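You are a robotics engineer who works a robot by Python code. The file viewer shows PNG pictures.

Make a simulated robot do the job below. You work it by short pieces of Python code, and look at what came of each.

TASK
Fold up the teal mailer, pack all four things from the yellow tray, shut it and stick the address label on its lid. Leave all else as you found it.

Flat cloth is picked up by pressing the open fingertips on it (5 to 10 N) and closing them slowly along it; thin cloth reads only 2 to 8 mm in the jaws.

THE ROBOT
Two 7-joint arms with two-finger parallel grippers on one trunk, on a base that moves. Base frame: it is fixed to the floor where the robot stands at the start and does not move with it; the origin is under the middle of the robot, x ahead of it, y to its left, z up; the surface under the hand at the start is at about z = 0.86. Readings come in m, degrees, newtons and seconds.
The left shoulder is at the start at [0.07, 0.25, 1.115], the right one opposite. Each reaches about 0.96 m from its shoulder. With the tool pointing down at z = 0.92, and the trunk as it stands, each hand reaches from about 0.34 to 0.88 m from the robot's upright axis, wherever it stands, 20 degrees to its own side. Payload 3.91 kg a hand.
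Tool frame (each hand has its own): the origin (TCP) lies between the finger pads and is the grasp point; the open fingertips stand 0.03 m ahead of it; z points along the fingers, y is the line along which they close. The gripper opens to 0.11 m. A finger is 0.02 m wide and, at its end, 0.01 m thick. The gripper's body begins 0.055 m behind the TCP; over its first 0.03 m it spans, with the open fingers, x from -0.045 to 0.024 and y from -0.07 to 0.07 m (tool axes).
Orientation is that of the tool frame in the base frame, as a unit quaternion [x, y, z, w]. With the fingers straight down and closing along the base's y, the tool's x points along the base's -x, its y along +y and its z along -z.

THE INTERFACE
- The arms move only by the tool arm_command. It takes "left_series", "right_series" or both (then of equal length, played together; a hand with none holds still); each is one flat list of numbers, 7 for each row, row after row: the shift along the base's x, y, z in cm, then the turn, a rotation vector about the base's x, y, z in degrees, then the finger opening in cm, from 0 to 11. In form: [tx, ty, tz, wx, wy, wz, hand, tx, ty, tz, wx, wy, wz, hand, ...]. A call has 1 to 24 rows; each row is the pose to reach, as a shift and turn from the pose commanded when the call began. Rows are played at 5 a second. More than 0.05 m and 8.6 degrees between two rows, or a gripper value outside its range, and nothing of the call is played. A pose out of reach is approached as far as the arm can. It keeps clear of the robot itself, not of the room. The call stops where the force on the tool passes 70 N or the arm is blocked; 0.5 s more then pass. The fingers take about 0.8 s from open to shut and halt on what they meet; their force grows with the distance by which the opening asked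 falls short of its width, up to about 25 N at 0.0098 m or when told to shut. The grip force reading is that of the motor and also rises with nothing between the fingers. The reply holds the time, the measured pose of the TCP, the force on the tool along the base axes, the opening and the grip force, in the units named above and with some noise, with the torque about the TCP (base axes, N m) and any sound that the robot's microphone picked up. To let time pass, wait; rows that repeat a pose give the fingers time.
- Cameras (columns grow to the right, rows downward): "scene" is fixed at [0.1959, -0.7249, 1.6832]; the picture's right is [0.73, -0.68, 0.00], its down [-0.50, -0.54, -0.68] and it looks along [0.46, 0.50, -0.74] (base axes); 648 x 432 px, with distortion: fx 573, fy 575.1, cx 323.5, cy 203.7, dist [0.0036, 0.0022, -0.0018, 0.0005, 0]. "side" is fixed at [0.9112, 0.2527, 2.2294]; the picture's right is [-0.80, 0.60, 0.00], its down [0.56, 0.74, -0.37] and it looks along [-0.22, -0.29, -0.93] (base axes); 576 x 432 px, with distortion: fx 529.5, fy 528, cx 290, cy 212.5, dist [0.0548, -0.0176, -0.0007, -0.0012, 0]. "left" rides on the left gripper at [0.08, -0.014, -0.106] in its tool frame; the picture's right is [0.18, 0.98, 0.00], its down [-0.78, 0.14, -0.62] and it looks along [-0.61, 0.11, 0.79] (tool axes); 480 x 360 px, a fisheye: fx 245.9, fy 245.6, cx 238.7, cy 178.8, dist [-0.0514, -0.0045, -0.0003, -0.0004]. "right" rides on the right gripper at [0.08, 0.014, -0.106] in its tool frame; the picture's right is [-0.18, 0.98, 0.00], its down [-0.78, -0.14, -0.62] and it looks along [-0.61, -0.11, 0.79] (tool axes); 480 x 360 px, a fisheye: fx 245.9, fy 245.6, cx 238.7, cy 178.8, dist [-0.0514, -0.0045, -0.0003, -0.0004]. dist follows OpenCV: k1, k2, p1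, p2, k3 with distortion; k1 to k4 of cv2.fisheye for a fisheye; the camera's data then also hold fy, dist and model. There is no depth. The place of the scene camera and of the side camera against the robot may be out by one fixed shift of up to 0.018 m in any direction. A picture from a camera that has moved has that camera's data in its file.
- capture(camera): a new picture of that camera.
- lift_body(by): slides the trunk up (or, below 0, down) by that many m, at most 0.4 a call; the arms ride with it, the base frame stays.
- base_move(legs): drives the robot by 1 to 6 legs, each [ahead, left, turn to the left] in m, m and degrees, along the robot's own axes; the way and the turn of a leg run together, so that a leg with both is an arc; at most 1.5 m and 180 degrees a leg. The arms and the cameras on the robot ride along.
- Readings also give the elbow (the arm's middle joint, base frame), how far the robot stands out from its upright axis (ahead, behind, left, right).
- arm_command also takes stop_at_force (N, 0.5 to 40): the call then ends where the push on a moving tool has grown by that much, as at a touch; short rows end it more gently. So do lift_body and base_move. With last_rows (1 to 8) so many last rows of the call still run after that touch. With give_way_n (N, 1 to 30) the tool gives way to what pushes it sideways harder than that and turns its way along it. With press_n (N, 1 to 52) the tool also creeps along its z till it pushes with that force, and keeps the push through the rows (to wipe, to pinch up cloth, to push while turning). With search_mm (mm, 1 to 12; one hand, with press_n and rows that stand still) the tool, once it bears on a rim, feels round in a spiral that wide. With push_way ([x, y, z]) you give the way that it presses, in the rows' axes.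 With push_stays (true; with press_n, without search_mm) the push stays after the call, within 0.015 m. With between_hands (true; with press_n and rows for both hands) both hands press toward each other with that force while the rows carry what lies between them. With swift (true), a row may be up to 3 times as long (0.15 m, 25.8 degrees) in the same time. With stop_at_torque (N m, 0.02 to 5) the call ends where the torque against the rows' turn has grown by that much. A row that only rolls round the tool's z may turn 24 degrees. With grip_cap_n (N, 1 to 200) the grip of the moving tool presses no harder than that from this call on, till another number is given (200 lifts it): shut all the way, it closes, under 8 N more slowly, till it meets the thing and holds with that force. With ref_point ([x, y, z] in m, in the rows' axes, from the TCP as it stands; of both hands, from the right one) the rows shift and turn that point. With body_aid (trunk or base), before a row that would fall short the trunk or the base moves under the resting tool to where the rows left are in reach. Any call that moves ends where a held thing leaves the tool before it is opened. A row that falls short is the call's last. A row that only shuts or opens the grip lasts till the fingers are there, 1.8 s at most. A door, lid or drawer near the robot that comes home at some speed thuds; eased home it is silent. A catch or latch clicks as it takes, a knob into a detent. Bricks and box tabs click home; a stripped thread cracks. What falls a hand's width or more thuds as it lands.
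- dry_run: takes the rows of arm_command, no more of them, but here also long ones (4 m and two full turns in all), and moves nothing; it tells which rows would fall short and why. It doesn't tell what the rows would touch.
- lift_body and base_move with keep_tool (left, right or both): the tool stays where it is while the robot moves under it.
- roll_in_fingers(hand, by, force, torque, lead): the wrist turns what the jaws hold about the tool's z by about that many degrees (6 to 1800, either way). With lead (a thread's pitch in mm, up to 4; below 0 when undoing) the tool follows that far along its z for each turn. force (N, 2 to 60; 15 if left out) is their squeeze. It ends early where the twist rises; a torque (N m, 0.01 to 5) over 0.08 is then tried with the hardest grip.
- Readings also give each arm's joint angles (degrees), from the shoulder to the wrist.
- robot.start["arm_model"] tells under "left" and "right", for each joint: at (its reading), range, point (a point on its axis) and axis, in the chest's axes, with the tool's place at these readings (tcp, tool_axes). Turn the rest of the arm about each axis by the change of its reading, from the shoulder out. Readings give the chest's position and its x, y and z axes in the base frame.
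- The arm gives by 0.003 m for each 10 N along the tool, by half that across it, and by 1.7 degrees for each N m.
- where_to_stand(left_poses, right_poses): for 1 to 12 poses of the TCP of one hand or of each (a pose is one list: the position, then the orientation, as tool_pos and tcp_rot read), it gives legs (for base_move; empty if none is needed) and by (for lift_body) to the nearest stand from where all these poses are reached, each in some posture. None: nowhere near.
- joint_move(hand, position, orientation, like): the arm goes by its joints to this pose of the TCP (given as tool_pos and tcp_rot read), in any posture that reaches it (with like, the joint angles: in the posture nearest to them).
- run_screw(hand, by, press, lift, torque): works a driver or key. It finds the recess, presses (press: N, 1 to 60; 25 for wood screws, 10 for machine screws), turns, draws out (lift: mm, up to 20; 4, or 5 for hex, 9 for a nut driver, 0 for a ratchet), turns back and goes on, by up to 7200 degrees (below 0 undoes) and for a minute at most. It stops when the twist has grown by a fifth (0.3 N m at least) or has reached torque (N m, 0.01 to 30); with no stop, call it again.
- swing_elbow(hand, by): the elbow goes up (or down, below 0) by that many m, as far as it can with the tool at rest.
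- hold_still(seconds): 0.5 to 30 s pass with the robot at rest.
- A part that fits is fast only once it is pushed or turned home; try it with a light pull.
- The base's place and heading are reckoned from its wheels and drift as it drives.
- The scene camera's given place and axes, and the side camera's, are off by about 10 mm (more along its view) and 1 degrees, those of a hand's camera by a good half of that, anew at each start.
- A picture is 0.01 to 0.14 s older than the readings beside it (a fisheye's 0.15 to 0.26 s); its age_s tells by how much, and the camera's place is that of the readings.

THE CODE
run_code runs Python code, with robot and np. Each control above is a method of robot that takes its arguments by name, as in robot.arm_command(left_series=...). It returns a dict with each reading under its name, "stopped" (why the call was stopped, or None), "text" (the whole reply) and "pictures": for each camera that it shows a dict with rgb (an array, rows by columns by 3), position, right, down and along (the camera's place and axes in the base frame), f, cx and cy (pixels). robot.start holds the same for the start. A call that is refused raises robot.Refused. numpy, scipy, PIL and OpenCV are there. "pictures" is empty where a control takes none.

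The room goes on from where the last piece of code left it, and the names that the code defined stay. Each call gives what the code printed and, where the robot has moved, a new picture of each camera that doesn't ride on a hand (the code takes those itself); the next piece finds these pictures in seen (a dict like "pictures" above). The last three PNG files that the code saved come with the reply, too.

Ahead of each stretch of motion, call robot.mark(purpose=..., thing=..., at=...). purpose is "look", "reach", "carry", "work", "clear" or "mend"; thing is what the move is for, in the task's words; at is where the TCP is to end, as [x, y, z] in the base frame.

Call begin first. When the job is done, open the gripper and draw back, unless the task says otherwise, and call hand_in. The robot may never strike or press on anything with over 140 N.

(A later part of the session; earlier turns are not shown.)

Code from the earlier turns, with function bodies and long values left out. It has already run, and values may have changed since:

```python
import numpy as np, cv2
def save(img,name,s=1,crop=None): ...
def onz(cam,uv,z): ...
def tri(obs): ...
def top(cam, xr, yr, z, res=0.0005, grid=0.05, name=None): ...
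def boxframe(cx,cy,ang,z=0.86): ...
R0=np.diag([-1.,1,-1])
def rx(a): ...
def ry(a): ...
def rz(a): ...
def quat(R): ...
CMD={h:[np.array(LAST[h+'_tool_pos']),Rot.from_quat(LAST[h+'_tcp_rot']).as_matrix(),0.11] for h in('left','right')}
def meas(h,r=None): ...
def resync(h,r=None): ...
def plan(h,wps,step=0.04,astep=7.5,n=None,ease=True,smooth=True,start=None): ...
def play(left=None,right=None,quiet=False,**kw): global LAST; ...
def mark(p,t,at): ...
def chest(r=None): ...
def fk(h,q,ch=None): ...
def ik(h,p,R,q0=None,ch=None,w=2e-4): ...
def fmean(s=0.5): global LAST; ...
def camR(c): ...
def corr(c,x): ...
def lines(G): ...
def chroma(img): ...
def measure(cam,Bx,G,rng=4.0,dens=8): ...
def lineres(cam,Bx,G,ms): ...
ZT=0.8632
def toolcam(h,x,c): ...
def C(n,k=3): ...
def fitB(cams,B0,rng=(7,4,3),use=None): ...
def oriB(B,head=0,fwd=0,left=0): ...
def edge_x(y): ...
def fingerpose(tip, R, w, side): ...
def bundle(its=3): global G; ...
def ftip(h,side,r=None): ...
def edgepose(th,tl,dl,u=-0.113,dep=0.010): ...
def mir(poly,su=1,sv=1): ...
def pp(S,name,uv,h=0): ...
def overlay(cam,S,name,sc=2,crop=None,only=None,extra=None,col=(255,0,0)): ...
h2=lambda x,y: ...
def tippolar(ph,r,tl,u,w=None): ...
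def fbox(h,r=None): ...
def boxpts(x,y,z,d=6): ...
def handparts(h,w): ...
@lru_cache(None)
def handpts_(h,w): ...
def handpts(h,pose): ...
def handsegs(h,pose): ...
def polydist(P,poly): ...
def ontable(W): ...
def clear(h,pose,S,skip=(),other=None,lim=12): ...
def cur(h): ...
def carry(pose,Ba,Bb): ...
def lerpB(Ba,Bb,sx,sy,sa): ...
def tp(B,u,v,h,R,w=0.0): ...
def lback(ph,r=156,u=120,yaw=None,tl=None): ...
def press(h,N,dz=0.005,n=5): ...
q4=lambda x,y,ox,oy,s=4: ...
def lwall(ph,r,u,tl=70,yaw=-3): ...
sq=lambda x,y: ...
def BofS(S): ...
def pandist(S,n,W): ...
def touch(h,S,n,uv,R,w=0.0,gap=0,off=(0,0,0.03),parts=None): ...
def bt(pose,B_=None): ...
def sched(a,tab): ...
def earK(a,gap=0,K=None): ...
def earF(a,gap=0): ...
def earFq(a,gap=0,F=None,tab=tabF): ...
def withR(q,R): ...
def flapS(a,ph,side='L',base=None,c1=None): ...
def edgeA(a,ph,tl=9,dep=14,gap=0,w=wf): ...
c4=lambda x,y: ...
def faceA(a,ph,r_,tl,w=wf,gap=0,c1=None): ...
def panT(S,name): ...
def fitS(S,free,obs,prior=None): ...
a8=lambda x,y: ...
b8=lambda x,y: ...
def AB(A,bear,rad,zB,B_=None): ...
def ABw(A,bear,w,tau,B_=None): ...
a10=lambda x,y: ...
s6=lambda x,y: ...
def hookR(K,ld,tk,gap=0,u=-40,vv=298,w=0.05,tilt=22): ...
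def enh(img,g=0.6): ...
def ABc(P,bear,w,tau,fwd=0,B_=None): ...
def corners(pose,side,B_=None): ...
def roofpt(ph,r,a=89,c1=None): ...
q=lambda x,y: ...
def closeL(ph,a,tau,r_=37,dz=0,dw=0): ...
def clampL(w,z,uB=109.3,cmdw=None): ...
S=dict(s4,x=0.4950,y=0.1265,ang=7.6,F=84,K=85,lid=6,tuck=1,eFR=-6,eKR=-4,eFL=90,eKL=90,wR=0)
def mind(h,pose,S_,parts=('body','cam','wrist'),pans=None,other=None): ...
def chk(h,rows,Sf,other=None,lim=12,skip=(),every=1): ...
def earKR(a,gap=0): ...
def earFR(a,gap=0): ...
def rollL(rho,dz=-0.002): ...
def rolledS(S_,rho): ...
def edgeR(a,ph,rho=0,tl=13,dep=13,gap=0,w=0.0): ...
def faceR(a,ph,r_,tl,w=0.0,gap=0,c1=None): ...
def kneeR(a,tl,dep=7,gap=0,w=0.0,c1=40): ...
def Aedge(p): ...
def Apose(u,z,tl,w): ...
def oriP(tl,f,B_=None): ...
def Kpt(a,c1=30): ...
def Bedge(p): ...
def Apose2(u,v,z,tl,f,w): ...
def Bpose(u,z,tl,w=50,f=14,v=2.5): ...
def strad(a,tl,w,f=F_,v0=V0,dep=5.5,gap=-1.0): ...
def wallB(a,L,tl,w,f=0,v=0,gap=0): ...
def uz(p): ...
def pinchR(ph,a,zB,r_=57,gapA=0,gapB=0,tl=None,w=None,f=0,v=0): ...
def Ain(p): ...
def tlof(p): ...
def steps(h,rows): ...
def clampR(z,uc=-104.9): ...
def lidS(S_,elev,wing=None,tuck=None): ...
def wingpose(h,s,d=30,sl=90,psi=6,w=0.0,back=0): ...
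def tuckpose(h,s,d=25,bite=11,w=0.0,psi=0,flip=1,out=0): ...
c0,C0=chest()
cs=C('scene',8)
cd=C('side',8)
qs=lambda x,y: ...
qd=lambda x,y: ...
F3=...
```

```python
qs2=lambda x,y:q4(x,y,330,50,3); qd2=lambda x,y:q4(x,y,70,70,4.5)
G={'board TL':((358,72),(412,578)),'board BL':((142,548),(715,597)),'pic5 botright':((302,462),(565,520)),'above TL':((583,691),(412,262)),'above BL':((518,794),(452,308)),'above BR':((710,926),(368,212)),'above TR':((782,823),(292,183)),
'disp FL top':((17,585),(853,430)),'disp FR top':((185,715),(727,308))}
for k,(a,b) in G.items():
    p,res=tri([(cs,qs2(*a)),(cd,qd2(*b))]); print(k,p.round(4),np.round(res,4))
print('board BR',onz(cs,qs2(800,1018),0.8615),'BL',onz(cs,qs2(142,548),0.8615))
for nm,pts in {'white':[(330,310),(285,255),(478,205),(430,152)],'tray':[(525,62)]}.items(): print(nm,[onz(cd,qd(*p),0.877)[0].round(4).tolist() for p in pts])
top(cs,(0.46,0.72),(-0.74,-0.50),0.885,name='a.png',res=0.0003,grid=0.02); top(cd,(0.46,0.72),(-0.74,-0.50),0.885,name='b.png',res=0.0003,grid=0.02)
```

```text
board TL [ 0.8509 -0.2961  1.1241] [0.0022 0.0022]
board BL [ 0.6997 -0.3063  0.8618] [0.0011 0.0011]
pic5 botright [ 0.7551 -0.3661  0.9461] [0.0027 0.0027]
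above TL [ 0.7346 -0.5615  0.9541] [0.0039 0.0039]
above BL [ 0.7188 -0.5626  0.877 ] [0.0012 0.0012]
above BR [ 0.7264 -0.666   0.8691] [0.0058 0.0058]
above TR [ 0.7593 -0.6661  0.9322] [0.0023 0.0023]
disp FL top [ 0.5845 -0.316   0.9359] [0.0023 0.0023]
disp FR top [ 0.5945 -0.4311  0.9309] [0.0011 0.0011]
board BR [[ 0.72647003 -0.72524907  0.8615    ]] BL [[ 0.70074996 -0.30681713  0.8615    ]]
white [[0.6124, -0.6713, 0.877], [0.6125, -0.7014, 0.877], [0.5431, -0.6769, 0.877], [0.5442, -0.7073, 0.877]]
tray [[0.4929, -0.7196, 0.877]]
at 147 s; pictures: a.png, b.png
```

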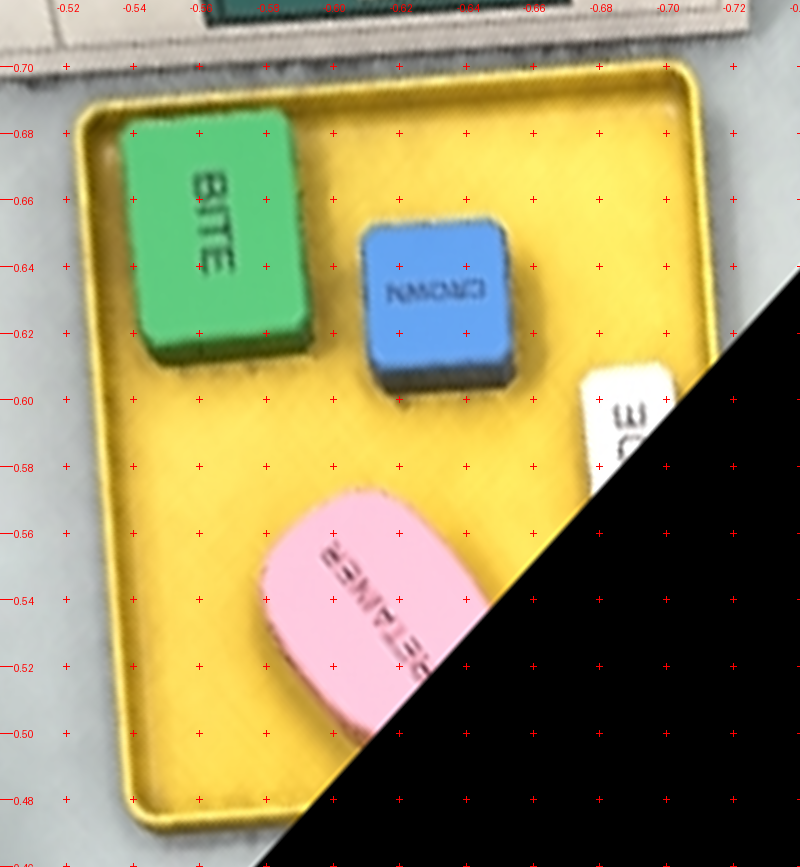

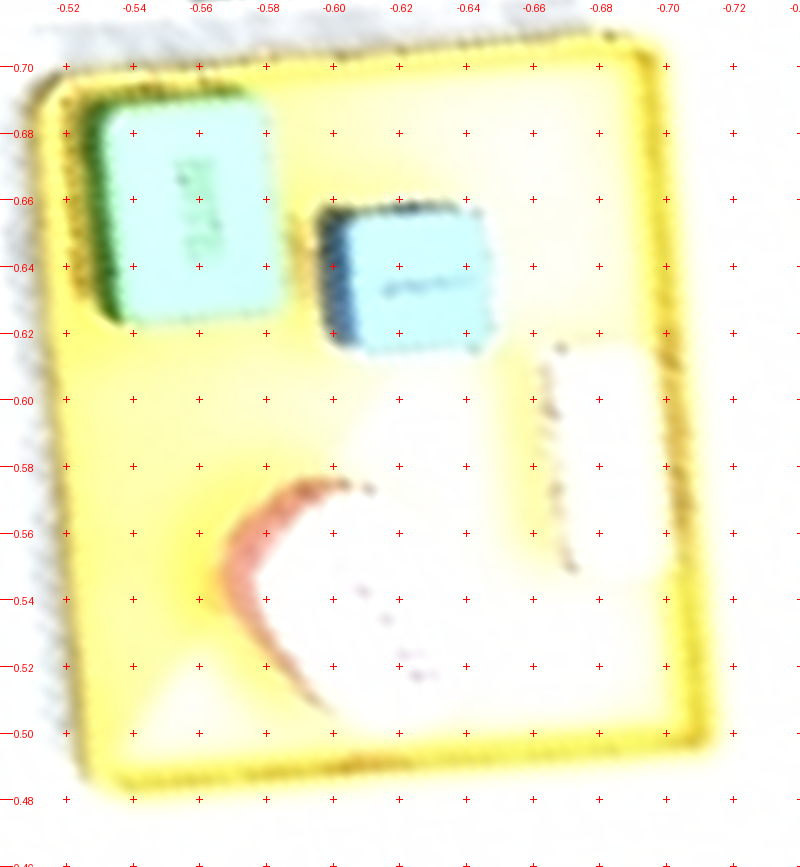

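```python
B0=BofS(S); B1=boxframe(0.60,0.0,0.0,ZT)
ref={}
for h in('left','right'):
    p,R=meas(h); ref[h]=(np.r_[CMD[h][0][:2],p[2]],CMD[h][1].copy(),0.0); print(h,(CMD[h][0]-p).round(4))
fr=[(0,0.0),(0.02,0.005),(0.12,0.008),(0.3,0.008),(0.5,0.008),(0.7,0.008),(0.88,0.007),(0.98,0.003),(1,-0.001)]
rows={h:[] for h in ref}
for f,dz in fr:
    Bi=lerpB(B0,B1,f,f,f)
    for h in ref:
        c=carry(ref[h],B0,Bi); rows[h].append((c[0]+[0,0,dz],c[1],0.0))
print(steps('left',rows['left']))
mark('carry','teal mailer',rows['right'][-1][0])
r=play(**rows)
S.update(x=0.60,y=0.0,ang=0.0); B=BofS(S)
cr=C('right',3); cl=C('left',3); cd=C('side',3)
overlay(dict(cl,rgb=enh(cl['rgb'],0.6)),S,'a.png',2,only=['base','F','K']); overlay(dict(cr,rgb=enh(cr['rgb'],0.6)),S,'b.png',2,only=['base','F','K'])
```

```text
left [ 0.0012 -0.0001 -0.0039]
right [-0.0012  0.     -0.0123]
[(4, np.float64(0.0)), (6, np.float64(0.2)), (17, np.float64(0.8)), (31, np.float64(1.4)), (34, np.float64(1.5)), (34, np.float64(1.5)), (31, np.float64(1.4)), (18, np.float64(0.8)), (5, np.float64(0.2))]
t=149.4 stopped=None
 left tcp [0.5944 0.1053 0.9013] tip [0.5971 0.1054 0.8714] F [-0.2, 2.8, -0.3] T [0.03, 0.04, 0.01] w 0.0089 g 25.5 q [77.6, 30.6, -91.3, 97.7, -106.7, 82.2, -111.7]
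 right tcp [ 0.6026 -0.1059  0.9018] tip [ 0.6027 -0.106   0.8718] F [-2.2, -2.2, 6.0] T [-0.05, -0.28, -0.04] w 0.0089 g 25.6 q [75.4, 29.4, -87.2, 93.3, -103.3, 86.3, -116.0]
 | left joints allow a turn about the tool's z of: [60.0, -300.0]
 | right joints allow a turn about the tool's z of: [300.0, -50.0]
at 149 s; pictures: scene, side, a.png, b.png
```

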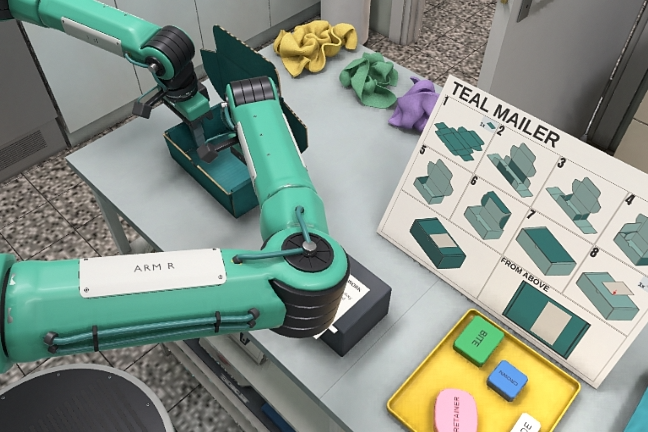

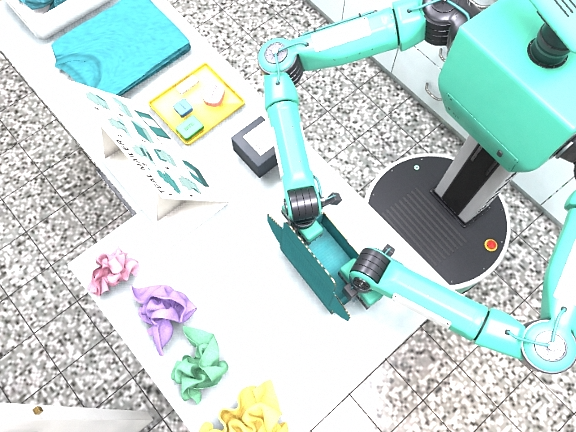

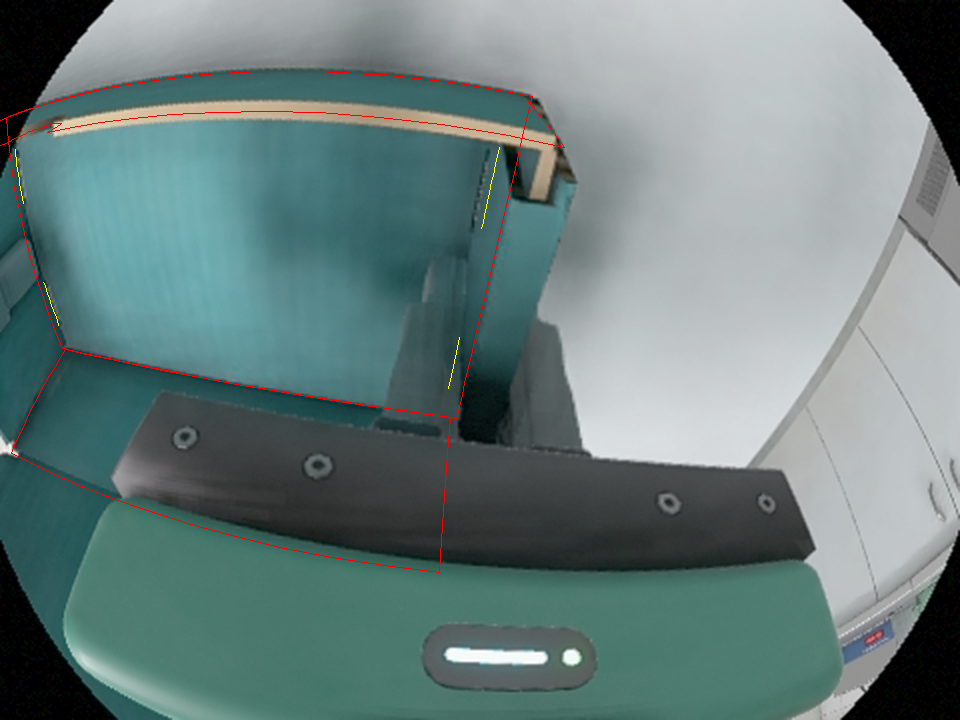

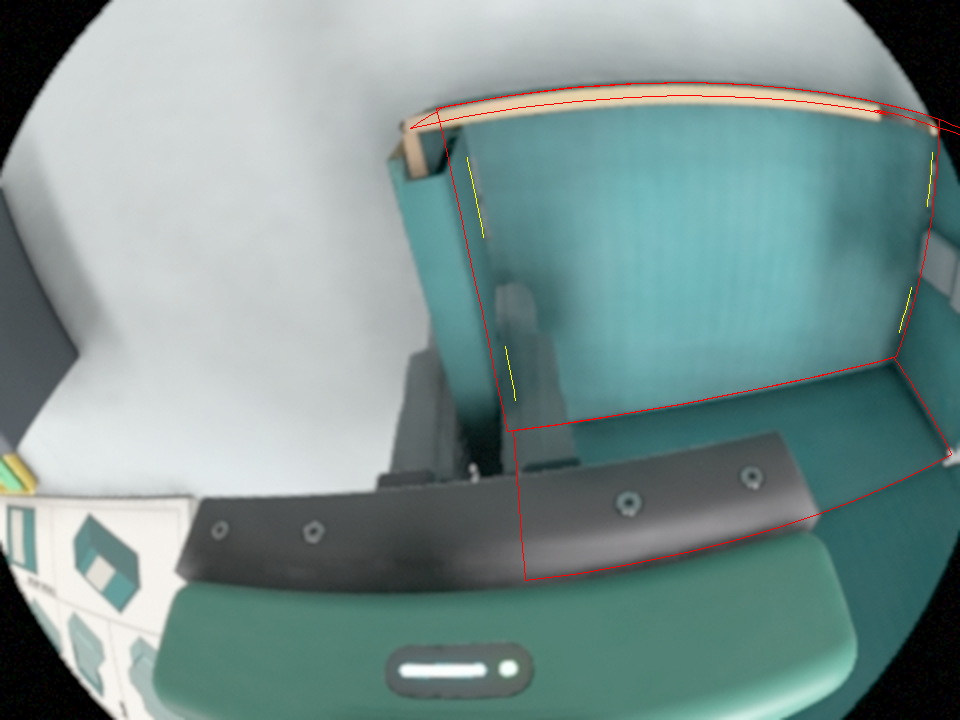

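```python
def P(x,y,z,head,w,f=0,tl=0): return (np.array([x,y,z]),rz(head)@rx(tl)@ry(-f)@R0,w)
L=CMD['left']; Rc=CMD['right']
op={'left':[(L[0]+[0,0,0.001],L[1],0.02),(L[0]+[0,0,0.003],L[1],0.032)],'right':[(Rc[0]+[0,0,0.002],Rc[1],0.02),(Rc[0]+[0,0,0.004],Rc[1],0.032)]}
wl=[(L[0]+[-0.004,0,0.06],L[1],0.032),P(0.575,0.135,1.01,8,0.032,f=5),P(0.57,0.23,1.07,35,0.032),P(0.58,0.30,1.10,60,0.032)]
wr=[(Rc[0]+[0,0,0.06],Rc[1],0.032),P(0.585,-0.15,1.005,-10,0.04),P(0.54,-0.32,1.03,-55,0.06),P(0.525,-0.5,1.02,-112,0.08),P(0.533,-0.614,0.975,-144,0.08)]
Lr=op['left']+plan('left',wl,start=list(op['left'][-1])); Rr=op['right']+plan('right',wr,step=0.045,astep=8.3,start=list(op['right'][-1]))
print(len(Lr),len(Rr))
chk('right',Rr,S,None,12,every=2); chk('left',Lr,S,None,12,every=2)
```

```text
13 22
0 [-105.    0.   10.] w20 ['tip+/base 10', 'tip+/eFR 10', 'tip+/eKR 10', 'tip+/iR 3', 'fin+/eFR 10', 'fin+/eKR 10', 'fin+/sR 6', 'fin+/iR 3', 'tip-/eFR 7', 'tip-/eKR 7', 'tip-/oR 5', 'fin-/eFR 7', 'fin-/eKR 7', 'fin-/oR 5', 'fin-/sR 7'] [75, 29, -87, 93, -103, 86, -116]  elb [ 0.42 -0.43  1.12]
2 [-105.    0.   34.] w32 ['tip+/iR 9', 'fin+/iR 9', 'tip-/oR 11', 'fin-/oR 11'] [77, 29, -86, 94, -101, 88, -116]  elb [ 0.42 -0.43  1.13]
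4 [-140.  -12.  107.] w38 [] [82, 35, -82, 99, -96, 94, -108]  elb [ 0.41 -0.46  1.17]
6 [-206.  -32.  125.] w46 [] [82, 45, -81, 105, -94, 95, -95]  elb [ 0.37 -0.52  1.18]
8 [-269.  -50.  134.] w54 [] [82, 54, -79, 109, -93, 96, -84]  elb [ 0.32 -0.56  1.18]
10 [-328.  -61.  137.] w61 [] [82, 61, -78, 110, -92, 95, -74]  elb [ 0.28 -0.59  1.19]
12 [-381.  -67.  136.] w67 [] [81, 67, -78, 109, -92, 95, -65]  elb [ 0.24 -0.61  1.19]
14 [-431.  -72.  133.] w72 [] [81, 72, -78, 107, -92, 94, -55]  elb [ 0.21 -0.62  1.19]
16 [-483.  -75.  128.] w78 [] [80, 76, -78, 103, -92, 93, -46]  elb [ 0.19 -0.63  1.2 ]
18 [-539.  -74.  117.] w80 [] [79, 78, -79, 97, -92, 91, -38]  elb [ 0.17 -0.64  1.2 ]
20 [-599.  -69.   89.] w80 [] [77, 79, -80, 89, -92, 87, -31]  elb [ 0.16 -0.64  1.19]
21 [-614.  -67.   82.] w80 [] [76, 79, -80, 86, -92, 86, -29]  elb [ 0.16 -0.64  1.19]
0 [105.  -4.   7.] w20 ['tip+/base 9', 'tip+/eFL 7', 'tip+/eKL 7', 'tip+/oL 4', 'tip+/table 8', 'fin+/eFL 7', 'fin+/eKL 7', 'fin+/oL 4', 'fin+/sL 7', 'tip-/base 6', 'tip-/eFL 10', 'tip-/eKL 10', 'tip-/iL 4', 'tip-/table 8', 'fin-/eFL 10', 'fin-/eKL 11', 'fin-/sL 7', 'fin-/iL 4'] [77, 30, -91, 97, -106, 82, -112]  elb [0.42 0.44 1.13]
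2 [105.  -4.  29.] w32 ['tip+/oL 10', 'fin+/oL 10', 'tip-/iL 10', 'fin-/iL 10'] [79, 31, -90, 98, -105, 84, -112]  elb [0.42 0.44 1.14]
4 [122. -18. 103.] w32 [] [84, 34, -87, 103, -99, 90, -106]  elb [0.41 0.46 1.18]
6 [174. -27. 147.] w32 [] [87, 41, -84, 106, -94, 94, -96]  elb [0.39 0.5  1.2 ]
8 [226. -30. 175.] w32 [] [89, 47, -82, 105, -89, 98, -88]  elb [0.36 0.53 1.21]
10 [270. -27. 196.] w32 [] [91, 51, -81, 104, -87, 99, -78]  elb [0.34 0.55 1.22]
12 [300. -20. 207.] w32 [] [92, 53, -81, 102, -87, 101, -71]  elb [0.33 0.56 1.22]
at 149 s; pictures: none, as the robot has not moved
```

```python
mark('clear','teal mailer',Rr[3][0])
r=play(left=Lr[:4],right=Rr[:4],quiet=True)
mark('reach','pink RETAINER case',[0.533,-0.614,0.90])
r=play(left=Lr[4:],right=Rr[4:])
cr=C('right',5); cl=C('left',4); cs=C('scene',3); cd=C('side',3)
save(cr['rgb'],'a.png',2)
top(cr,(0.46,0.72),(-0.74,-0.50),0.883,name='b.png',res=0.0003,grid=0.02)
overlay(cs,S,'c.png',5,(140,10,330,230))
```

```text
t=156.2 stopped=None
 left tcp [0.5793 0.2994 1.1007] tip [0.5793 0.2995 1.0707] F [-0.5, 0.3, 0.6] T [0.0, 0.01, -0.03] w 0.0321 g 0.2 q [92.5, 54.0, -81.6, 102.7, -86.3, 99.8, -71.1]
 right tcp [ 0.534  -0.6143  0.9749] tip [ 0.534  -0.6142  0.9449] F [0.3, -0.5, 0.2] T [-0.01, 0.0, 0.0] w 0.0801 g 0.0 q [72.5, 79.1, -75.8, 86.3, -93.0, 86.6, -29.4]
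 | left joints allow a turn about the tool's z of: [100.0, -240.0]
 | right joints allow a turn about the tool's z of: [200.0, -140.0]
at 156 s; pictures: scene, side, a.png, b.png, c.png
```

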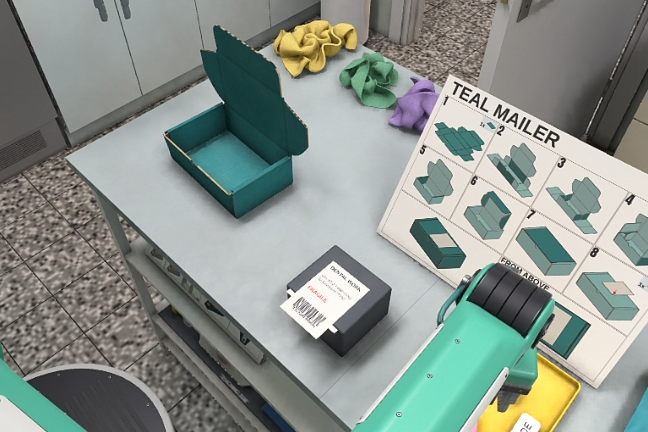

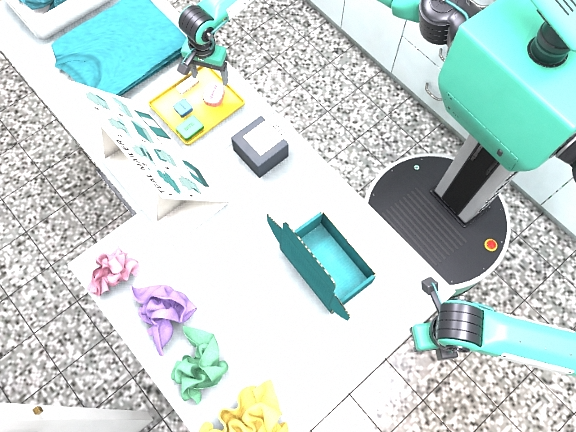

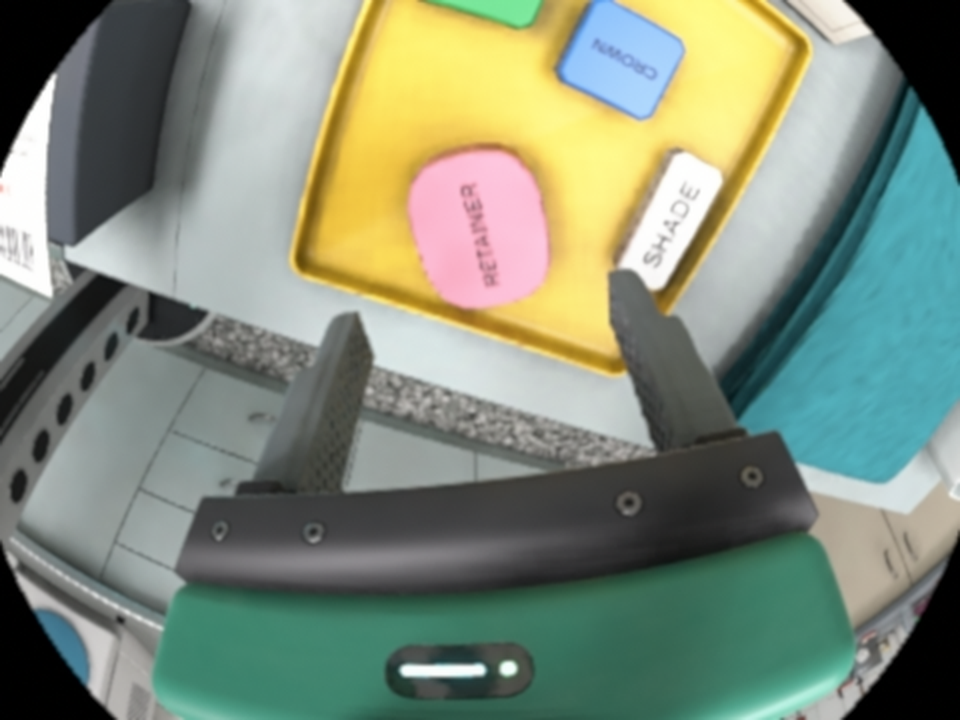

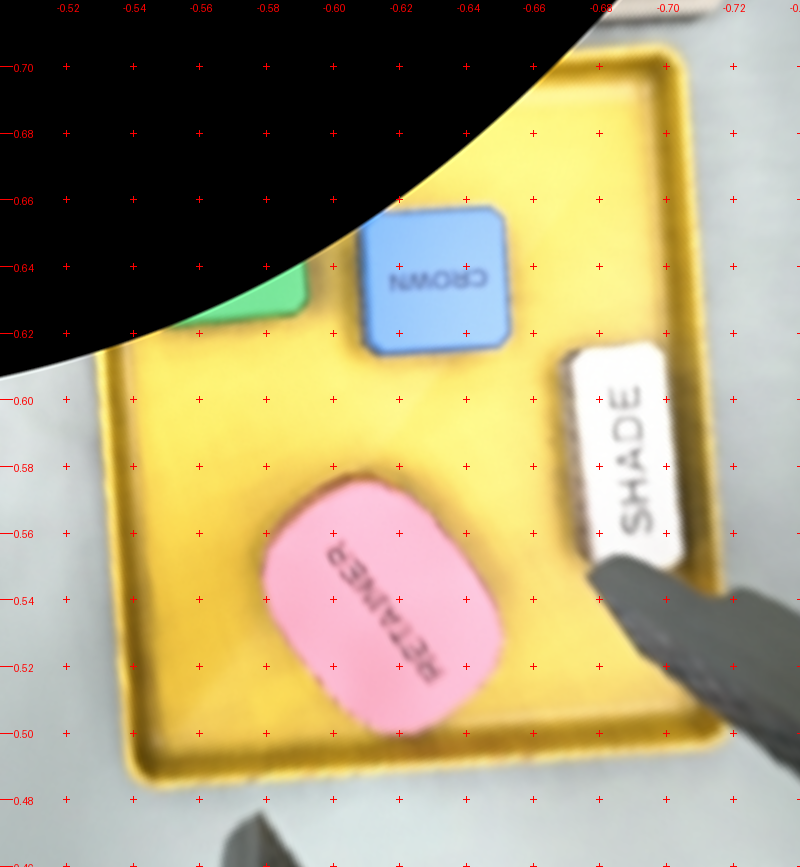

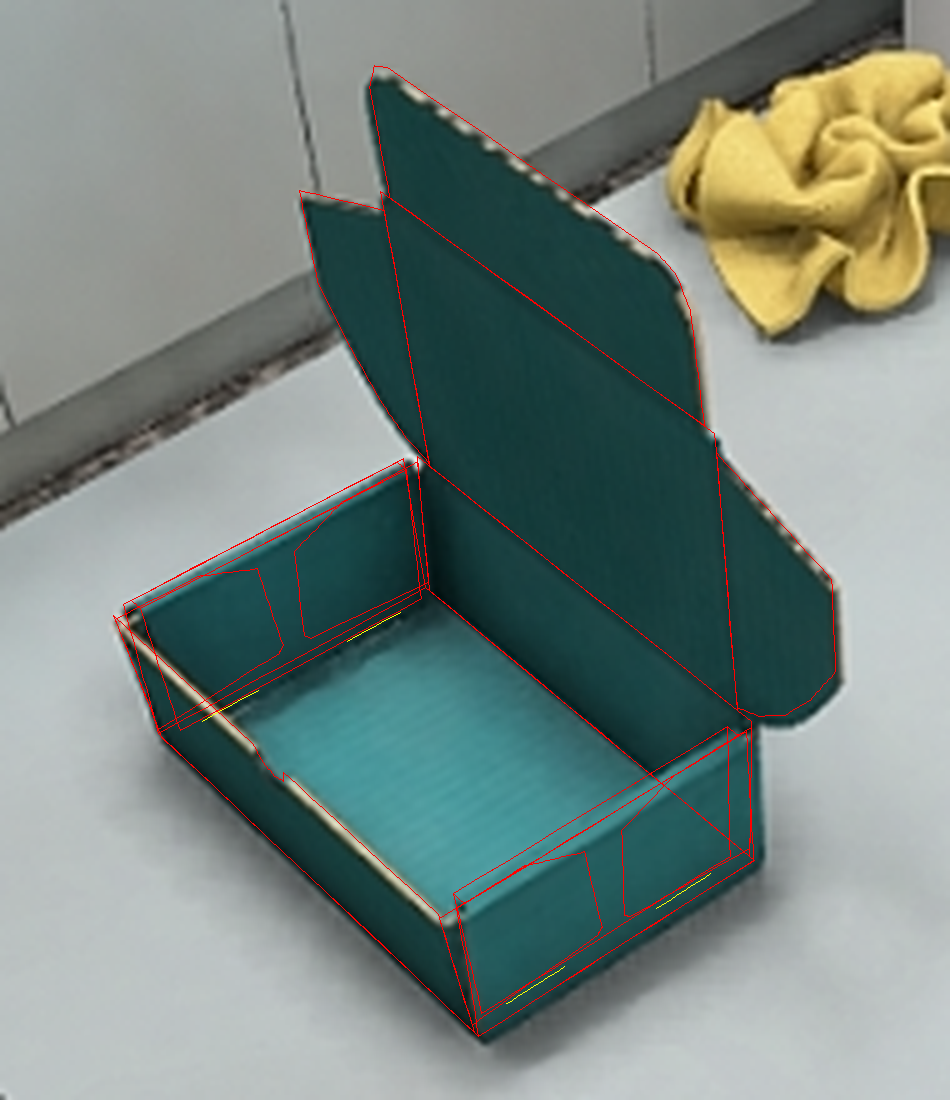

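```python
resync('right')
g=P(0.537,-0.6145,0.897,-142.5,0.074)
mark('reach','pink RETAINER case',g[0])
rows=plan('right',[P(0.537,-0.6145,0.93,-142.5,0.074),g],step=0.03)+[(g[0],g[1],0.060),(g[0],g[1],0.050),(g[0],g[1],0.050)]
r=play(right=rows)
cr=C('right',3); save(cr['rgb'],'a.png',2)
```

```text
t=158.4 stopped=None
 left tcp [0.579  0.2999 1.101 ] tip [0.579 0.3   1.071] F [-0.3, 0.4, -0.1] T [-0.02, 0.02, 0.01] w 0.0321 g 0.0 q [92.9, 54.0, -81.4, 102.5, -85.9, 100.3, -71.1]
 right tcp [ 0.5374 -0.6153  0.8964] tip [ 0.5374 -0.6153  0.8664] F [-0.2, 0.0, 0.0] T [0.0, -0.02, 0.02] w 0.0567 g 16.6 q [71.2, 77.0, -84.5, 83.3, -92.8, 76.6, -31.1]
 | right joints allow a turn about the tool's z of: [200.0, -140.0]
at 158 s; pictures: scene, side, a.png
```

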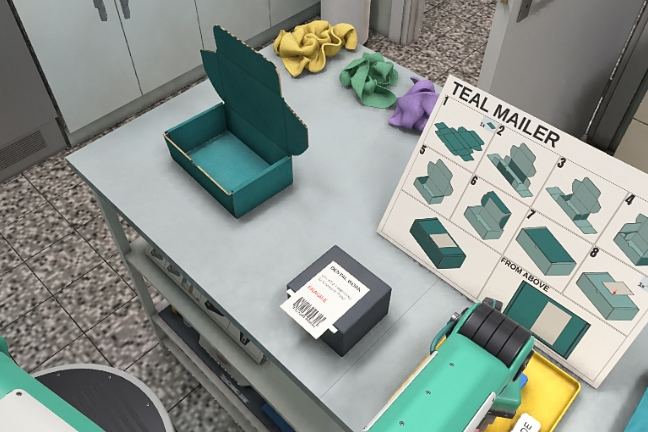

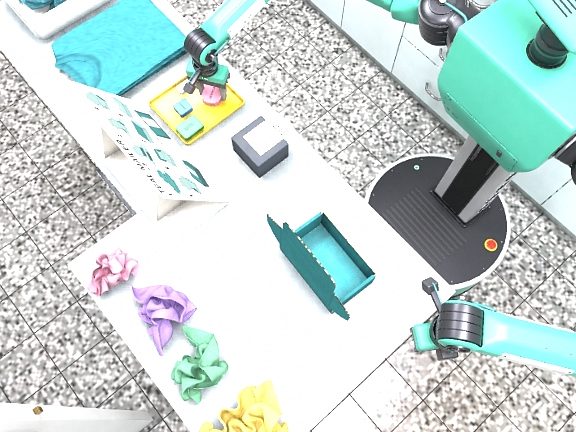

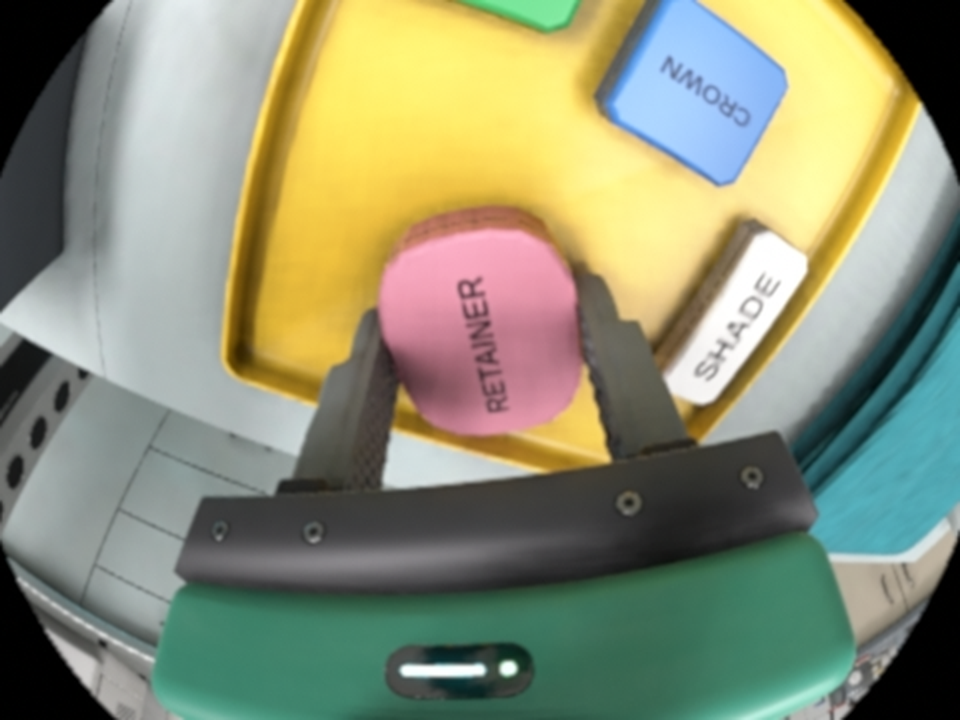

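```python
crA=cr
w=0.050; dest=P(0.584,0.048,0.8965,-90,w)
wp=[P(0.537,-0.612,0.95,-142,w),P(0.535,-0.55,1.01,-134,w),P(0.545,-0.33,1.025,-112,w),P(0.568,-0.08,1.02,-94,w),P(0.583,0.04,0.995,-90,w),P(0.584,0.048,0.95,-90,w),P(0.584,0.048,0.905,-90,w)]
rows=plan('right',wp,step=0.045,astep=8)
print(len(rows)); chk('right',rows[-9:],S,cur('left'),14)
mark('carry','pink RETAINER case',dest[0])
r=play(right=rows+[dest,dest])
cr=C('right',3); save(cr['rgb'],'a.png',2)
```

```text
20
0 [-191.  -44.  130.] w50 [] [86, 44, -84, 107, -92, 94, -15]  elb [ 0.37 -0.51  1.19]
1 [-148.  -39.  129.] w50 [] [86, 38, -85, 105, -92, 94, -14]  elb [ 0.4  -0.48  1.19]
2 [-104.  -35.  128.] w50 [] [86, 32, -85, 102, -92, 94, -14]  elb [ 0.42 -0.44  1.19]
3 [-61. -30. 126.] w50 [] [86, 26, -85, 98, -93, 93, -15]  elb [ 0.44 -0.41  1.19]
4 [-18. -24. 121.] w50 [] [86, 20, -86, 94, -93, 93, -14]  elb [ 0.45 -0.37  1.19]
5 [ 25. -19. 111.] w50 [] [86, 14, -87, 88, -94, 92, -15]  elb [ 0.46 -0.33  1.18]
6 [ 46. -16.  77.] w50 [] [83, 11, -88, 85, -96, 90, -16]  elb [ 0.46 -0.3   1.16]
7 [ 48. -16.  34.] w50 ['fin-/F 13'] [80, 10, -91, 84, -99, 87, -16]  elb [ 0.46 -0.3   1.14]
8 [ 48. -16.  12.] w50 ['tip+/base 12', 'tip-/base 12', 'fin-/F 11'] [79, 10, -92, 83, -101, 85, -17]  elb [ 0.46 -0.3   1.13]
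t=163.8 stopped=None
 left tcp [0.5781 0.3008 1.0991] tip [0.578  0.3008 1.0691] F [0.2, -0.5, 0.9] T [-0.02, -0.01, 0.0] w 0.0321 g 0.0 q [93.0, 54.1, -81.3, 102.7, -85.9, 100.4, -71.0]
 right tcp [0.5841 0.0487 0.8962] tip [0.5841 0.0487 0.8662] F [0.6, 0.6, -1.5] T [-0.02, -0.02, -0.02] w 0.0567 g 17.6 q [75.8, 10.2, -88.5, 83.4, -104.1, 87.3, -16.5]
 | right joints allow a turn about the tool's z of: [210.0, -150.0]
at 164 s; pictures: scene, side, a.png
```

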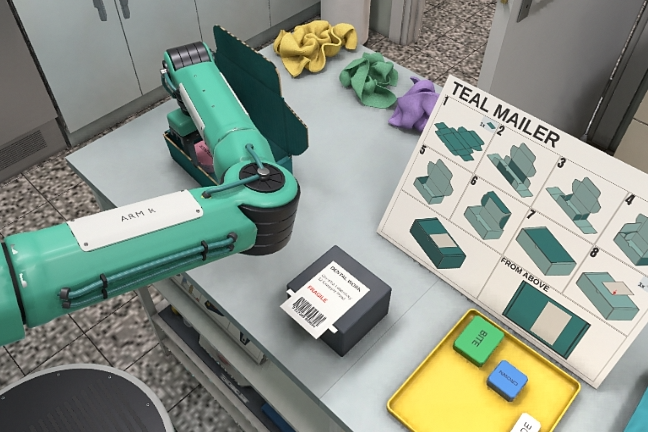

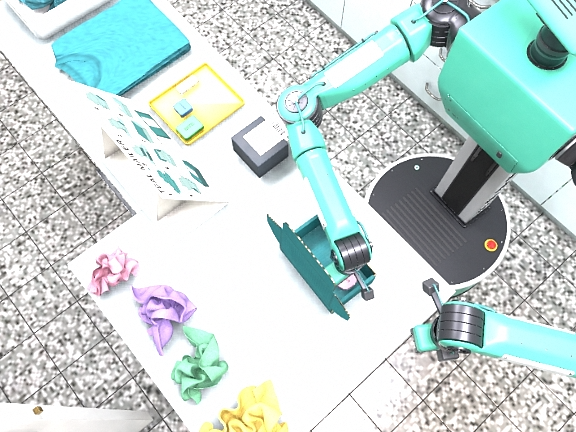

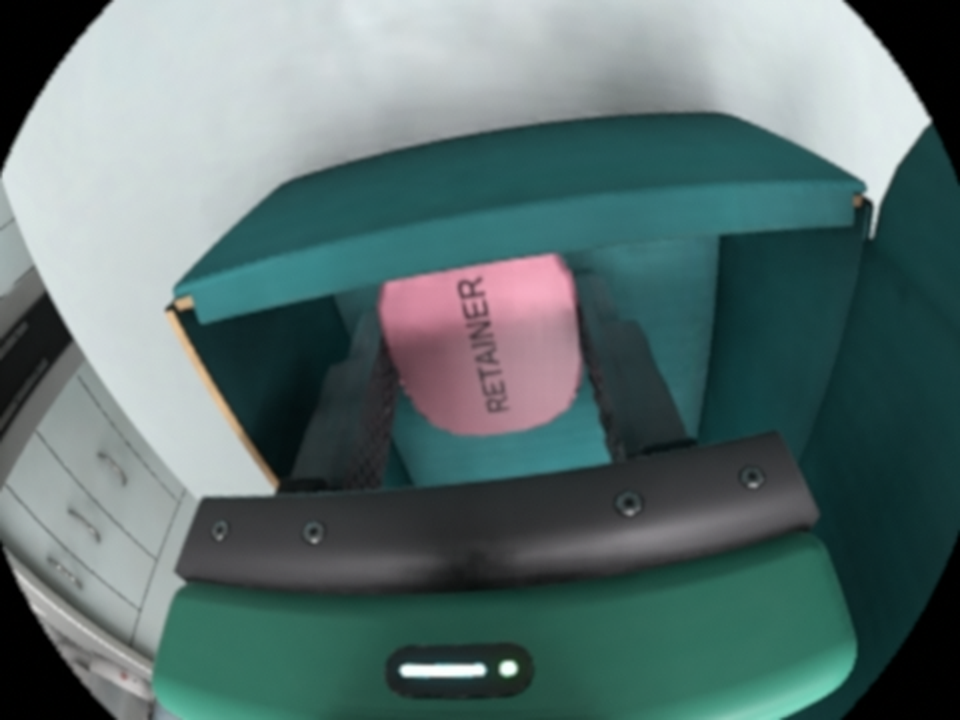

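```python
d2=P(0.584,0.048,0.895,-90,0.050); o=P(0.584,0.048,0.895,-90,0.065)
mark('clear','pink RETAINER case',[0.584,0.048,0.99])
up=[d2,o,o]
wp=[P(0.584,0.048,0.95,-90,0.065),P(0.580,0.03,1.0,-92,0.065),P(0.565,-0.10,1.02,-106,0.065),P(0.585,-0.33,1.025,-138,0.065),P(0.64,-0.52,1.0,-169,0.065),P(0.654,-0.5625,0.945,-175.5,0.065)]
rows=plan('right',wp,step=0.045,astep=8,start=list(o)); print(len(rows)); chk('right',rows[:9],S,cur('left'),14)
r=play(right=up+rows[:3],quiet=True)
mark('reach','green BITE box',[0.654,-0.5625,0.897])
r=play(right=rows[3:])
cr=C('right',5); save(cr['rgb'],'a.png',2)
top(cr,(0.58,0.72),(-0.66,-0.50),0.881,name='b.png',res=0.0002,grid=0.01)
```

```text
18
0 [ 48. -16.  24.] w65 ['tip-/F 10', 'fin-/F 5'] [77, 11, -88, 84, -103, 89, -17]  elb [ 0.46 -0.3   1.12]
1 [ 47. -16.  68.] w65 ['tip-/F 13'] [80, 11, -85, 85, -100, 92, -16]  elb [ 0.46 -0.3   1.14]
2 [ 30. -20. 107.] w65 [] [83, 14, -83, 89, -97, 95, -13]  elb [ 0.46 -0.32  1.16]
3 [-12. -27. 119.] w65 [] [83, 19, -82, 94, -96, 96, -8]  elb [ 0.45 -0.36  1.17]
4 [-55. -32. 124.] w65 [] [83, 25, -81, 99, -95, 97, -6]  elb [ 0.44 -0.4   1.17]
5 [-99. -35. 127.] w65 [] [83, 31, -80, 102, -95, 97, -4]  elb [ 0.42 -0.44  1.17]
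6 [-143.  -34.  128.] w65 [] [82, 37, -80, 104, -94, 97, -2]  elb [ 0.4  -0.47  1.17]
7 [-187.  -31.  130.] w65 [] [82, 42, -79, 105, -94, 97, 0]  elb [ 0.38 -0.5   1.17]
8 [-231.  -27.  131.] w65 [] [82, 47, -79, 105, -94, 96, 1]  elb [ 0.35 -0.53  1.17]
t=169.7 stopped=None
 left tcp [0.5784 0.2991 1.0994] tip [0.5784 0.2992 1.0694] F [-0.2, -0.1, -0.5] T [0.02, -0.01, 0.02] w 0.0321 g 0.1 q [92.6, 54.1, -81.5, 102.8, -86.3, 99.9, -71.1]
 right tcp [ 0.6539 -0.5642  0.9462] tip [ 0.654  -0.5643  0.9162] F [0.5, 0.5, -0.3] T [-0.02, 0.03, 0.0] w 0.0648 g 0.0 q [75.5, 60.1, -77.9, 67.7, -96.6, 86.3, 2.6]
 | right joints allow a turn about the tool's z of: [170.0, -170.0]
at 170 s; pictures: scene, side, a.png, b.png
```

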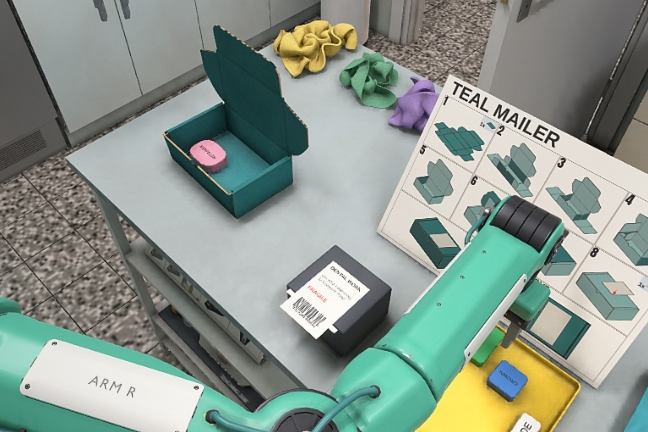

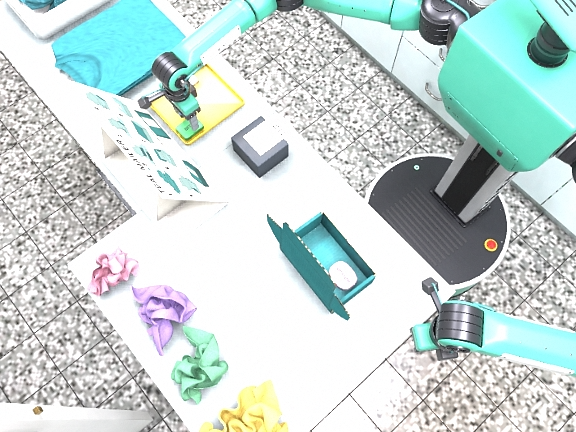

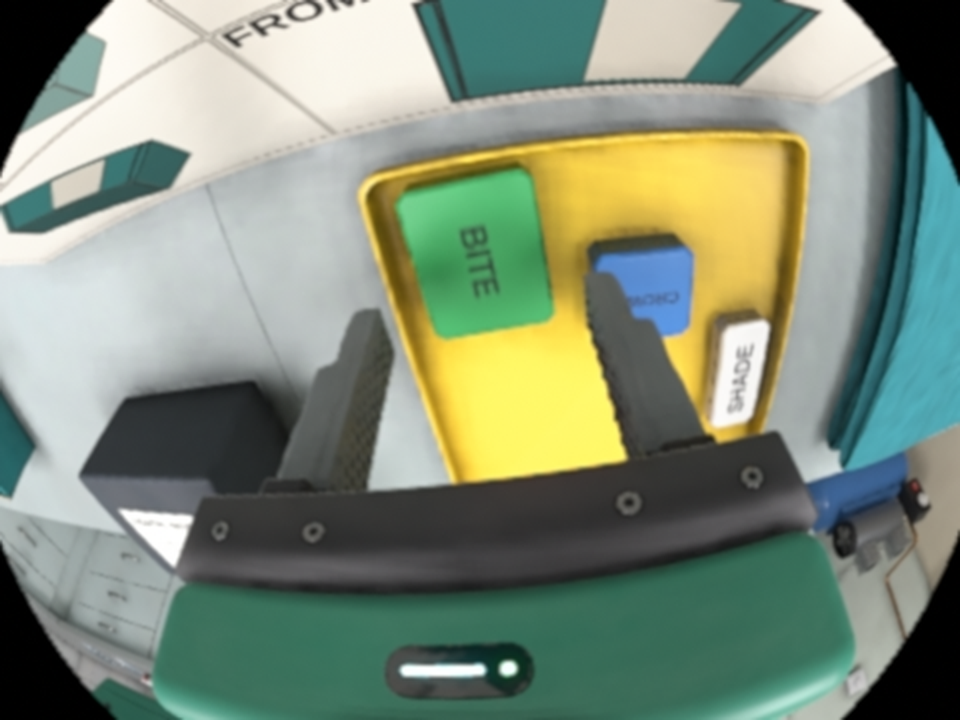

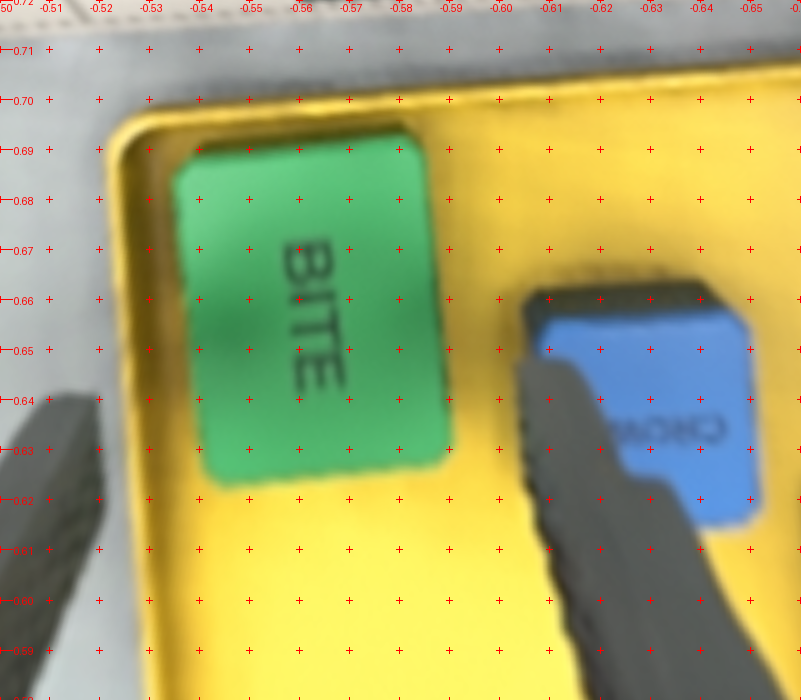

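```python
resync('right')
hd=-174.2; gx,gy=0.6565,-0.5652
r=play(right=[P(gx,gy,0.93,hd,0.058),P(gx,gy,0.917,hd,0.058)],quiet=True)
print(cur('right')[0])
r=play(right=[P(gx,gy,0.8995,hd,0.058)],stop_at_force=5)
if not r['stopped']:
    r=play(right=[P(gx,gy+0.001,0.8995,hd,0.050),P(gx,gy+0.0015,0.8995,hd,0.043),P(gx,gy+0.0015,0.8995,hd,0.043)])
cr=C('right',3); save(cr['rgb'],'a.png',2)
```

```text
[ 0.6559 -0.5642  0.915 ]
t=171.6 stopped=None
 left tcp [0.5785 0.299  1.0994] tip [0.5785 0.2991 1.0694] F [-0.5, -0.6, -1.0] T [0.03, -0.01, -0.01] w 0.0321 g 0.0 q [92.6, 54.1, -81.5, 102.8, -86.3, 99.9, -71.1]
 right tcp [ 0.6561 -0.5647  0.8991] tip [ 0.656  -0.5646  0.8691] F [0.0, -1.0, -0.3] T [0.0, -0.03, 0.01] w 0.0577 g 0.1 q [71.7, 58.2, -78.5, 64.3, -96.6, 82.1, -0.4]
 | right joints allow a turn about the tool's z of: [170.0, -170.0]
t=172.5 stopped=None
 left tcp [0.5784 0.2991 1.0994] tip [0.5784 0.2992 1.0694] F [0.6, 0.0, 0.1] T [-0.03, 0.02, 0.02] w 0.0321 g 0.1 q [92.6, 54.1, -81.5, 102.8, -86.3, 99.9, -71.1]
 right tcp [ 0.6557 -0.5634  0.8987] tip [ 0.6555 -0.5633  0.8687] F [-0.6, -0.1, 0.6] T [-0.04, 0.03, -0.02] w 0.0511 g 20.7 q [71.6, 58.2, -78.5, 64.4, -96.7, 82.1, -0.2]
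 | right joints allow a turn about the tool's z of: [170.0, -170.0]
at 173 s; pictures: scene, side, a.png
```

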